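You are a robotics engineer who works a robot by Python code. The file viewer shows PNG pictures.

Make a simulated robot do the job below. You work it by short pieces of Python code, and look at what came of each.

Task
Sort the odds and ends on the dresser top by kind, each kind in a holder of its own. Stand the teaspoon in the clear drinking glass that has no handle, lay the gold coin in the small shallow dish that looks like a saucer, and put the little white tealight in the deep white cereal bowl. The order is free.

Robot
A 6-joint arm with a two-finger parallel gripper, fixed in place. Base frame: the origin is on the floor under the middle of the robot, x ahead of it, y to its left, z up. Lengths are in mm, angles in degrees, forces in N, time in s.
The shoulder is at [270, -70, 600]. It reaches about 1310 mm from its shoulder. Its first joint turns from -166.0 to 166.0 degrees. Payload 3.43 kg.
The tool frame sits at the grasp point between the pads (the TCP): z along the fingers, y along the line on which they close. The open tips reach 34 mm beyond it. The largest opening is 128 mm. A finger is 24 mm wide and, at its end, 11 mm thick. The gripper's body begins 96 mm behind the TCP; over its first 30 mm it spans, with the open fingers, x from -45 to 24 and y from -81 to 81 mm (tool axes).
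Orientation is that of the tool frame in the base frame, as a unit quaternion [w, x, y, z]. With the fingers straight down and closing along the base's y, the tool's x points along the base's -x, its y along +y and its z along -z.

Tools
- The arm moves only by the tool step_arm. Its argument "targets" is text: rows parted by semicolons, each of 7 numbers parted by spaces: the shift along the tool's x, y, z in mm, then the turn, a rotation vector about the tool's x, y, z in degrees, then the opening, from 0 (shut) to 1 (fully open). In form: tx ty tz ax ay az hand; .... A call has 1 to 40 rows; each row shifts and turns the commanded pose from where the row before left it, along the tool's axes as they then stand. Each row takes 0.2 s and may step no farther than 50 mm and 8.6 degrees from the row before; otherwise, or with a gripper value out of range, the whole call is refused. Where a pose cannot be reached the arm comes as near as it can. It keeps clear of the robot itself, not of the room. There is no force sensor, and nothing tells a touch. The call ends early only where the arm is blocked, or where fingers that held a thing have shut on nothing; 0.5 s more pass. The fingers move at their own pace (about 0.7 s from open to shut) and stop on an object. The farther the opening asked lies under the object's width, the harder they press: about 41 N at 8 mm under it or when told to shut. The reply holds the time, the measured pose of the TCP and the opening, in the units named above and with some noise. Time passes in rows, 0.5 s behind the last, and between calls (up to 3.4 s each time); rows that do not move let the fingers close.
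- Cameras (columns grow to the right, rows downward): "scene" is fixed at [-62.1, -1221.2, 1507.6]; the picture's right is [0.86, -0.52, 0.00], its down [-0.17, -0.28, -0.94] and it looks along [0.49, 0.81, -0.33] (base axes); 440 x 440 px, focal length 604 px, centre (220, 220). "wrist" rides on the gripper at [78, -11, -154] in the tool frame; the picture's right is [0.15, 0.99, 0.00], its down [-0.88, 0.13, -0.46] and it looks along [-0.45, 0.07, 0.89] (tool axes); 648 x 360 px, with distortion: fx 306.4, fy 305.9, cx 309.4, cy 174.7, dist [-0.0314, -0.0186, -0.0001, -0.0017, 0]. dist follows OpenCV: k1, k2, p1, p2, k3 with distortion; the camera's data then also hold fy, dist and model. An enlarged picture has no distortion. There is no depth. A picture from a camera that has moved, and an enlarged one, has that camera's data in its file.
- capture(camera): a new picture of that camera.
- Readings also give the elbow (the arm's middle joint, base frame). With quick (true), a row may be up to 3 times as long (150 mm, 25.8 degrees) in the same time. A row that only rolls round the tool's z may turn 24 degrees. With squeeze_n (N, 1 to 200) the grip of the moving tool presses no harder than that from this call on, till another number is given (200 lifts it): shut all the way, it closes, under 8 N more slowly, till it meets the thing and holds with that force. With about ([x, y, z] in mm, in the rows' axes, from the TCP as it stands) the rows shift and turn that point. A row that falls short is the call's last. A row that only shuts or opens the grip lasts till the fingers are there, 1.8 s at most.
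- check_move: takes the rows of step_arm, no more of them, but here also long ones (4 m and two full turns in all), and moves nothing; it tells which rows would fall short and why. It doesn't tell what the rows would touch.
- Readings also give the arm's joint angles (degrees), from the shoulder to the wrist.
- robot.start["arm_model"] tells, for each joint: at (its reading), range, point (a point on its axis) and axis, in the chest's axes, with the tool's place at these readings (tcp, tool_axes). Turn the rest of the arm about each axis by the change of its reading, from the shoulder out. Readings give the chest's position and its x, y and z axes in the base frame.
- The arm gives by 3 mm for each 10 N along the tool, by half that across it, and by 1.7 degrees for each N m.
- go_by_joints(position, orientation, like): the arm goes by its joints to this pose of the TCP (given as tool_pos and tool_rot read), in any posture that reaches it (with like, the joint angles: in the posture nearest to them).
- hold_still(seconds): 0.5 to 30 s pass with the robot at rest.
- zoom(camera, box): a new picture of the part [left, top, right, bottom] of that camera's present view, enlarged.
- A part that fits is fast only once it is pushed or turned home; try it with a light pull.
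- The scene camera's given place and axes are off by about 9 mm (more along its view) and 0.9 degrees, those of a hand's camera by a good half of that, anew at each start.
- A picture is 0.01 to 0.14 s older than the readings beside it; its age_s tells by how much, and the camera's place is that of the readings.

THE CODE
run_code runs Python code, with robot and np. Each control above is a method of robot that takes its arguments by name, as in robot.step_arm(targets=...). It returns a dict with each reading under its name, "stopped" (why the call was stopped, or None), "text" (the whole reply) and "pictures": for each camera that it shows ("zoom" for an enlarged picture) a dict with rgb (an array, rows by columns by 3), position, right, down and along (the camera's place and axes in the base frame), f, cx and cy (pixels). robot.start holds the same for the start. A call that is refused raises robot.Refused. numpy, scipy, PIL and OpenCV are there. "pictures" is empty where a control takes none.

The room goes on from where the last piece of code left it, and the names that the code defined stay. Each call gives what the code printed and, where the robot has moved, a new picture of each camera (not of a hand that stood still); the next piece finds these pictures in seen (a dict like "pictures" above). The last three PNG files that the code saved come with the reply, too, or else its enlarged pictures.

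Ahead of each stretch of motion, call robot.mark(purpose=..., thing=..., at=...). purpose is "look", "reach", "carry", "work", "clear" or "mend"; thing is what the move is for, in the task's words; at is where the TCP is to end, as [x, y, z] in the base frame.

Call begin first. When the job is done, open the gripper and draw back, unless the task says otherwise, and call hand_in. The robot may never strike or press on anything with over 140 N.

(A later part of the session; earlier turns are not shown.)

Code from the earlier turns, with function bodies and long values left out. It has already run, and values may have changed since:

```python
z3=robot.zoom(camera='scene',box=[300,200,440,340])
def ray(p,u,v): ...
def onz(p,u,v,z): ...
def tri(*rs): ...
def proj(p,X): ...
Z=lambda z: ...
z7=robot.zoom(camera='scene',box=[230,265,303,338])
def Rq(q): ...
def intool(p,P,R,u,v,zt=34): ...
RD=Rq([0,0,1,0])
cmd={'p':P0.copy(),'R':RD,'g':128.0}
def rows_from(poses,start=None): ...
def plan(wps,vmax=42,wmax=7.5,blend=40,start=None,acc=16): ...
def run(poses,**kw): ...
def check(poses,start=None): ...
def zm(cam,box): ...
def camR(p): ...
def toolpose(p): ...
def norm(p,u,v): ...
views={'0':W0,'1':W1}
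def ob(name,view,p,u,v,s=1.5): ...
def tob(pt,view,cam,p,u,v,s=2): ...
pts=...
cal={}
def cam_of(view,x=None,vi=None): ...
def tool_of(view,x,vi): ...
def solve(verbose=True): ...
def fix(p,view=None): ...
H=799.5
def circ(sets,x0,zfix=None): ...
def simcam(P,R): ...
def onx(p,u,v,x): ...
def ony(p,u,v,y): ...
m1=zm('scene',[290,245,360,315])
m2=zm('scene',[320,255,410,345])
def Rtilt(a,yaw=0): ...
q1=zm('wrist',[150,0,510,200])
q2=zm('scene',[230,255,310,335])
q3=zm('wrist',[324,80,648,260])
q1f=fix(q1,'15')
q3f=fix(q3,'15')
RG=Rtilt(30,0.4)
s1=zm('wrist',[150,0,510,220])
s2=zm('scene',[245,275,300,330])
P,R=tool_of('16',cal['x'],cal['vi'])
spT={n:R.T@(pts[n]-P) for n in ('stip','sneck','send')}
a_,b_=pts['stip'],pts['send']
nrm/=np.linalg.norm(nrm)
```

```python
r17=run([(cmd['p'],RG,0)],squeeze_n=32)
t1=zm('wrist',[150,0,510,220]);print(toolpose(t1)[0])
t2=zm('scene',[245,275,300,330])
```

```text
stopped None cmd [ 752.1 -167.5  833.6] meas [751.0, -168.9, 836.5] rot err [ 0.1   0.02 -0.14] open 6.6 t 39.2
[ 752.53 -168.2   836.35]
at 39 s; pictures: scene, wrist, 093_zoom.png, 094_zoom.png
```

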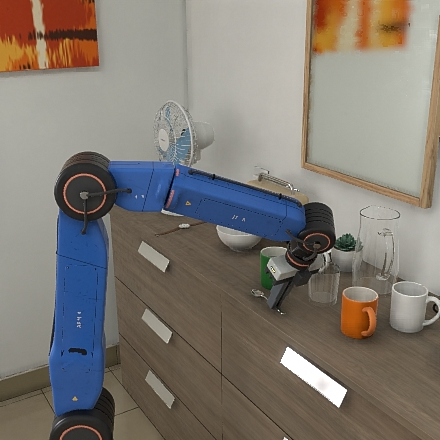

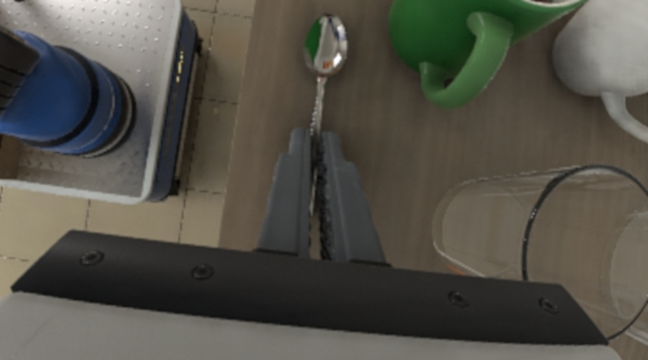

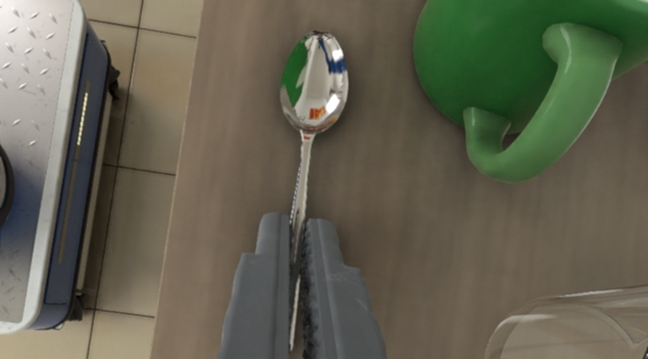

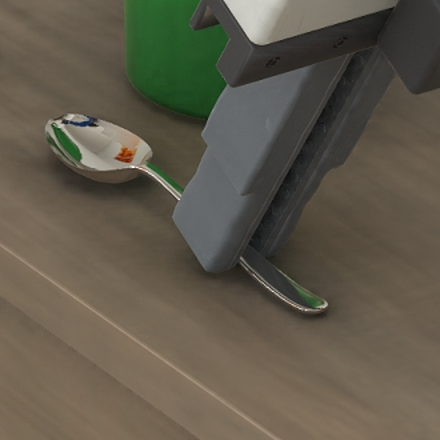

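```python
t3=zm('wrist',[378,160,648,350])
for h in (200,208): print('pitcher',circ([(fix(Z(z3)),[(188,40),(316,50),(255,62)])],[1040,-200,1000,50],zfix=H+h))
print('pitcher base',circ([(fix(m2),[(161,150),(300,206),(345,195),(240,107)])],[1040,-200,1000,50],zfix=H+2))
tipT=np.array([81.2,-1.5,81.0])
RF=Rtilt(-45,0)
G=np.array([877,-191.5])
def tcp_for(tip,R): return np.array(tip,float)-R.apply(tipT)
OFF=np.array([1.0,1.5,-2.5])
hov=tcp_for([G[0],G[1]-6,915],RF);print(hov)
ps=plan([(cmd['p']+[0,0,35],RG,0),([775,-190,1000],Rtilt(-22,0),0),(hov+OFF+[-12,0,24],RF,0),(hov+OFF,RF,0)],vmax=36,wmax=7,acc=10,blend=35)
for p in ps: print(p[0],p[0]+p[1].apply(tipT))
check(ps+[(tcp_for([G[0],G[1]-10,811],RF),RF,0)])
```

```text
circle [1060.2  -189.38 1000.     51.63] res [ 0.  0. -0.]
pitcher [1060.2  -189.38 1000.     51.63]
circle [1042.55 -205.73 1000.     50.82] res [ 0.  0. -0.]
pitcher [1042.55 -205.73 1000.     50.82]
circle [1045.54 -207.66 1000.     59.44] res [-1.2  2.8 -2.4  0.8]
pitcher base [1045.54 -207.66 1000.     59.44]
[ 878.5  -197.64 1029.69]
[ 752.1  -167.5   839.47] [749.83 -56.7  809.9 ]
[ 752.32 -167.72  853.87] [750.06 -57.18 823.35]
[ 753.39 -168.77  873.03] [751.17 -59.62 837.85]
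[ 756.16 -171.49  891.91] [754.03 -66.85 844.98]
[ 759.19 -174.46  909.27] [757.17 -76.19 850.16]
[ 762.21 -177.44  926.63] [760.3  -86.93 856.19]
[ 765.24 -180.41  943.99] [763.43 -98.98 863.23]
[ 768.26 -183.38  961.35] [ 766.56 -112.2   871.43]
[ 771.29 -186.35  978.71] [ 769.68 -126.44  880.92]
[ 777.94 -189.16  995.77] [ 776.41 -141.37  891.51]
[ 796.67 -191.41 1011.81] [ 795.17 -156.43  902.58]
[ 824.01 -193.25 1027.12] [ 822.51 -171.6   914.5 ]
[ 851.59 -195.08 1042.21] [ 850.09 -186.99  927.8 ]
[ 868.6  -195.95 1041.59] [ 867.1  -194.37  926.91]
[ 876.83 -196.14 1032.32] [ 875.33 -195.95  917.63]
[ 879.5  -196.14 1027.19] [ 878.  -196.   912.5]
every row is in reach
at 39 s; pictures: scene, wrist, 096_zoom.png
```

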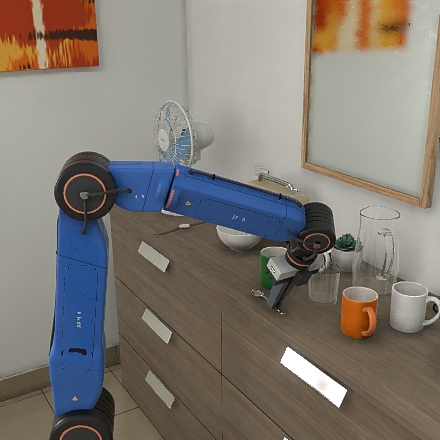

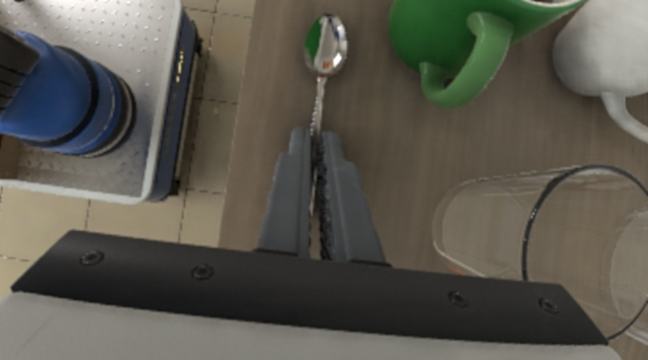

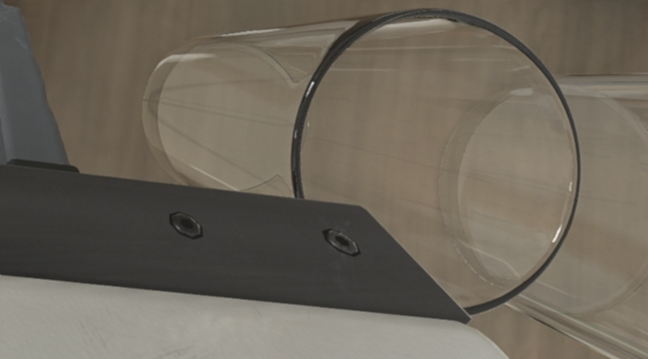

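```python
gl=circ([(fix(m1),[(113,138),(316,150),(210,102),(218,183)]),(fix(q3,'15'),[(264,250),(385,124),(514,250),(300,156),(475,163),(285,335),(485,338)]),(fix(t3,'16'),[(291,165),(425,8),(582,165),(320,62),(535,55),(530,285)])],[880,-185,890,40])
robot.mark(purpose='carry',thing='the teaspoon',at=[float(v) for v in tcp_for([G[0],G[1]-10,811],RF)])
r18=run(ps)
u1=zm('wrist',[150,0,510,200]);print(toolpose(u1)[0])
u2=zm('scene',[270,180,400,310])
```

```text
circle [ 876.68 -191.77  891.6    40.39] res [-0.2 -1.2 -1.6 -0.4 -0.1 -0.6  0.6  0.4 -0.1  1.7 -0.3 -1.   0.4  1.5
  0.3  0.8 -0.2]
stopped None cmd [ 879.5  -196.14 1027.19] meas [876.4, -197.9, 1030.8] rot err [ 0.03  0.13 -0.32] open 6.6 t 42.8
[ 877.46 -199.15 1030.51]
at 43 s; pictures: scene, wrist, 100_zoom.png, 101_zoom.png
```

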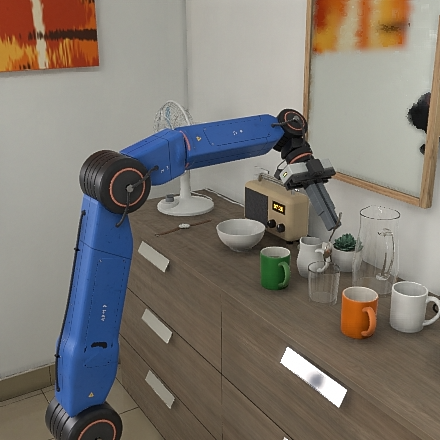

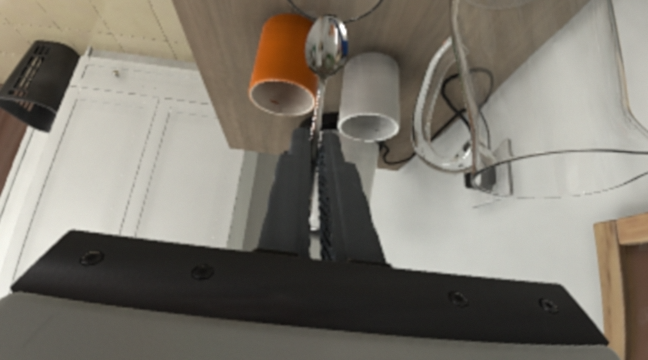

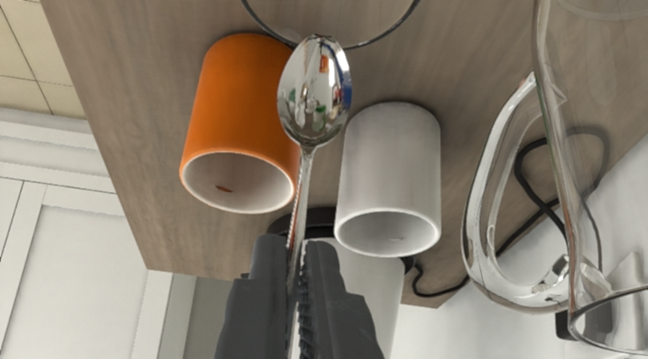

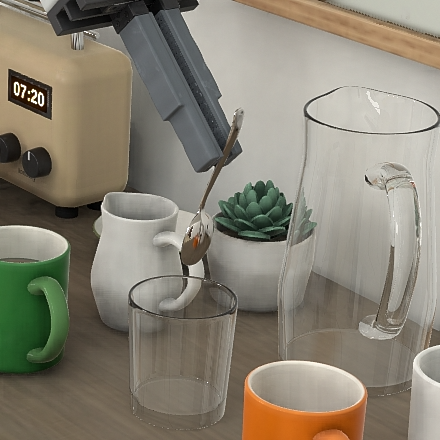

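```python
u3=zm('scene',[295,205,365,275])
P,R=toolpose(u1)
tp,e_=tri(ray(fix(u1),318,34),ray(fix(u2),188,265));print('tip',tp,e_,R.T@(tp-P))
print('pred',proj(fix(u3),P+R@tipT),proj(fix(u3),P+R@spT['send']))
print('rim in wrist',circ([(fix(u1),[(242,0),(270,33),(360,48),(400,27),(419,0)])],[877,-192,891,40],zfix=891.3))
u4=zm('scene',[303,275,343,308])
for h in (0,8,11,14): print(h,proj(fix(u4),[876.7,-191.7,H+h]))
```

```text
tip [ 875.38 -196.63  918.56] [0.5, 0.5] [80.96 -2.07 77.36]
pred [197.88 342.61] [289.1   40.29]
circle [ 877.42 -194.97  891.04   38.74] res [-0.   0.1 -0.2  0.4 -0.2]
rim in wrist [ 877.42 -194.97  891.04   38.74]
0 [213.96 320.05]
8 [215.64 288.92]
11 [216.28 277.21]
14 [216.91 265.5 ]
at 43 s; pictures: 103_zoom.png, 104_zoom.png
```

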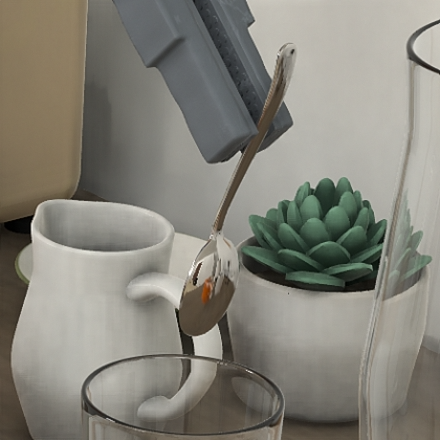

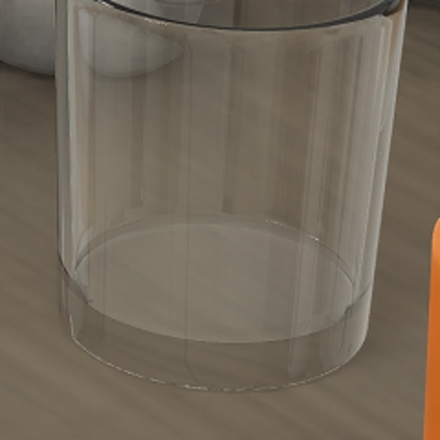

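```python
r19=run(plan([(cmd['p']+[0.8,-0.5,-107.5],RF,0)],vmax=26,acc=8))
v1=zm('wrist',[150,0,510,200]);print(toolpose(v1)[0])
v2=zm('scene',[288,235,361,308])
```

```text
stopped None cmd [ 880.3  -196.64  919.69] meas [878.3, -196.8, 923.4] rot err [-0.12  0.04 -0.11] open 6.6 t 44.8
[ 880.11 -197.81  921.79]
at 45 s; pictures: scene, wrist, 106_zoom.png, 107_zoom.png
```

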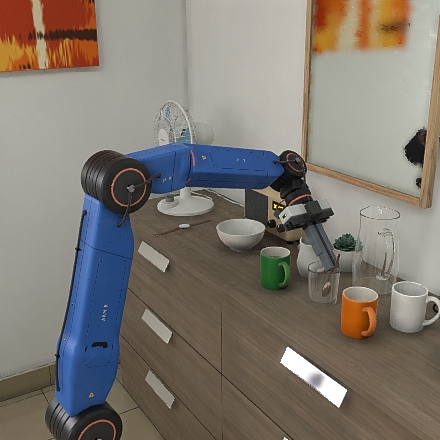

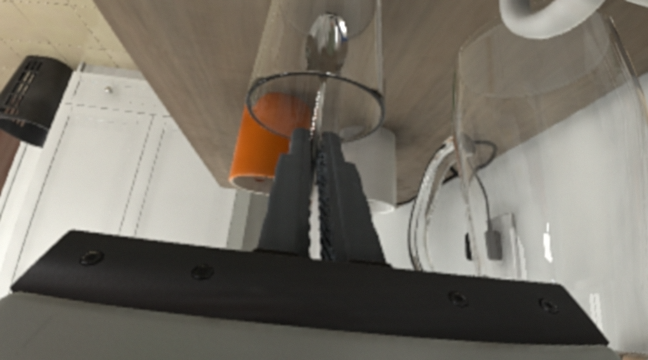

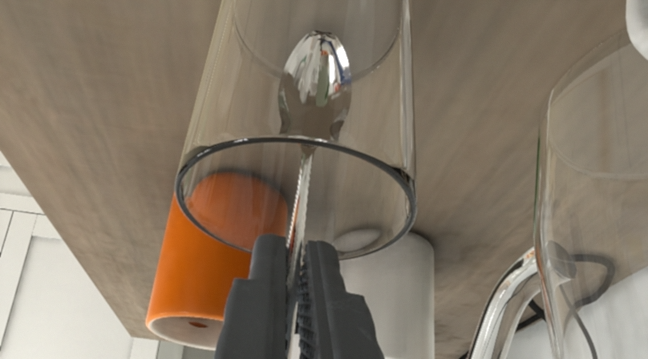

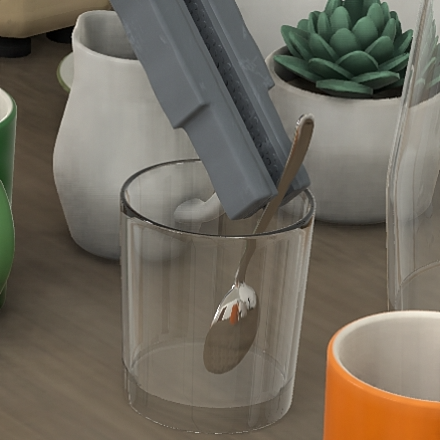

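```python
robot.mark(purpose='clear',thing='the teaspoon',at=[790,-60,1090])
r20=run([(cmd['p'],RF,20)])
w1=zm('wrist',[150,0,510,200])
w2=zm('scene',[288,235,361,308])
```

```text
stopped None cmd [ 880.3  -196.64  919.69] meas [878.7, -197.1, 922.8] rot err [-0.08  0.09 -0.21] open 19.2 t 45.6
at 46 s; pictures: scene, wrist, 110_zoom.png, 111_zoom.png
```

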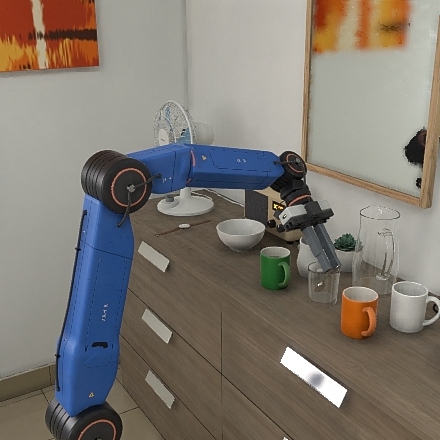

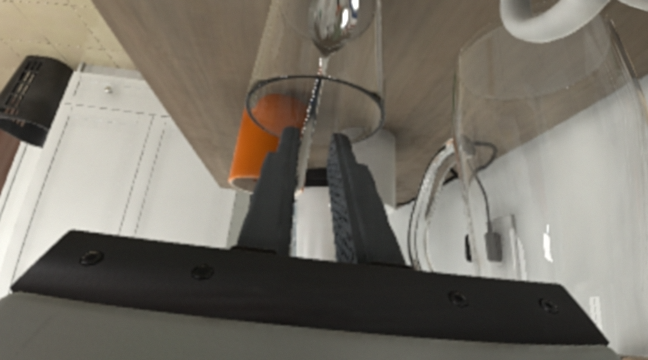

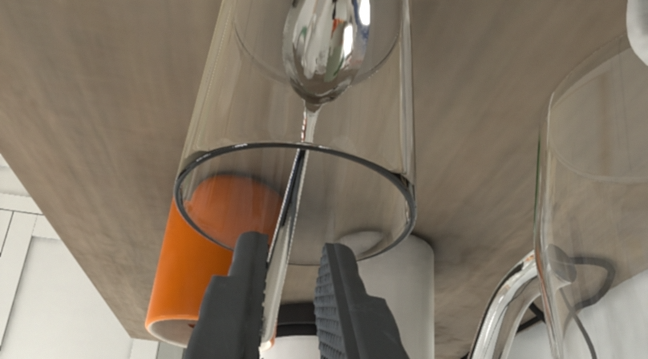

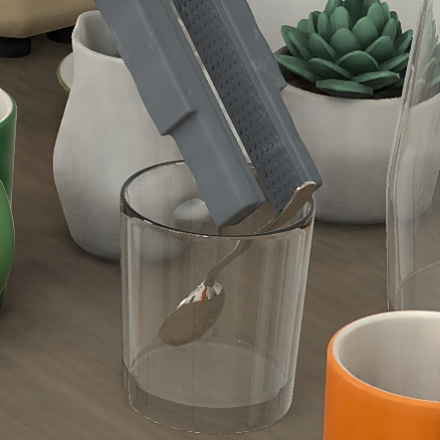

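```python
for pos,R_ in (([800,-50,1070],Rtilt(-10,60)),([800,-30,1080],Rtilt(0,75)),([810,-30,1080],Rtilt(0,90))):
    c_=simcam(pos,R_);print([proj(c_,X).round() for X in ([1052,46,810],[898,219,822],[877,-192,850])])
print((Rtilt(0,90)*RD.inv()).magnitude())
```

```text
[array([429., 175.]), array([551.,  48.]), array([243., 147.])]
[array([373., 225.]), array([492., 132.]), array([203., 157.])]
[array([336., 230.]), array([467., 167.]), array([183., 121.])]
2.2204460492503136e-16
at 46 s; pictures: none, as the robot has not moved
```

```python
robot.mark(purpose='clear',thing='the teaspoon',at=[815,-30,1080])
p0=cmd['p'].copy()
ps=plan([(p0+[0,22,34],RF,20),(p0+[-4,48,75],RF,50),([815,-30,1080],Rtilt(0,75),128)],vmax=38,wmax=8,acc=11,blend=30)
r21=run(ps)
x1=zm('wrist',[300,70,624,270])
x2=zm('scene',[288,235,361,308])
x3=zm('scene',[140,140,440,360])
```

```text
stopped None cmd [ 815.  -30. 1080.] meas [813.4, -30.1, 1081.7] rot err [-0.14 -0.21  0.18] open 126.6 t 49.3
at 49 s; pictures: scene, wrist, 114_zoom.png, 115_zoom.png, 116_zoom.png
```

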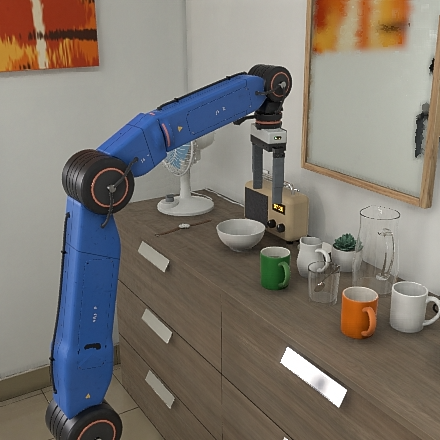

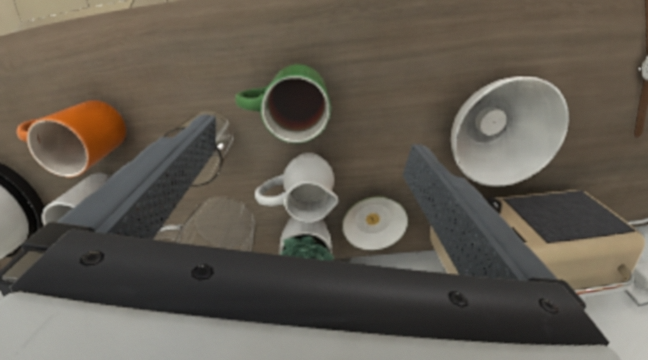

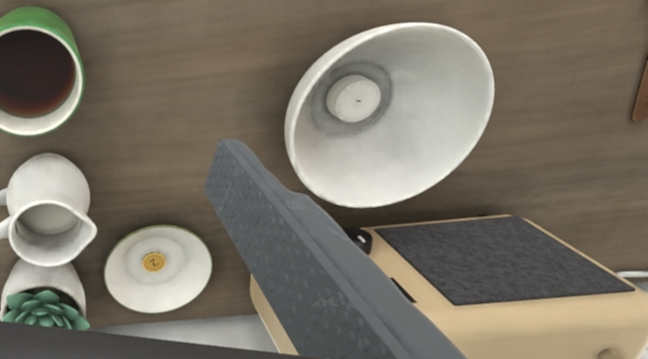

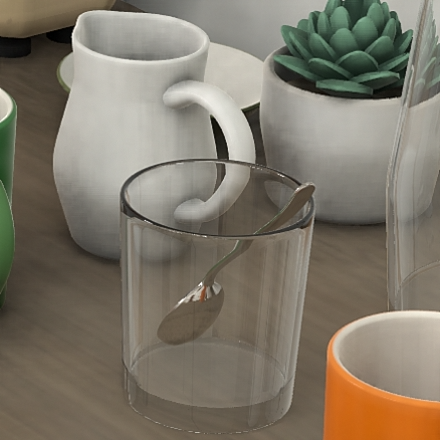

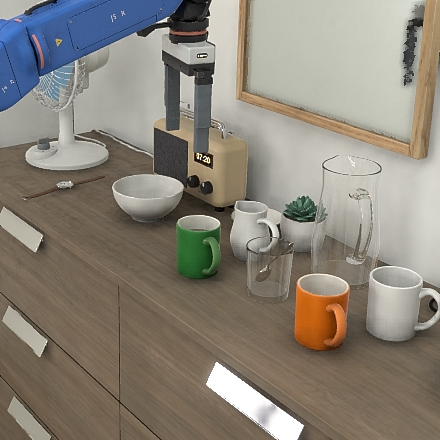

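Request:
hand_in()

```text
Handed in.
```

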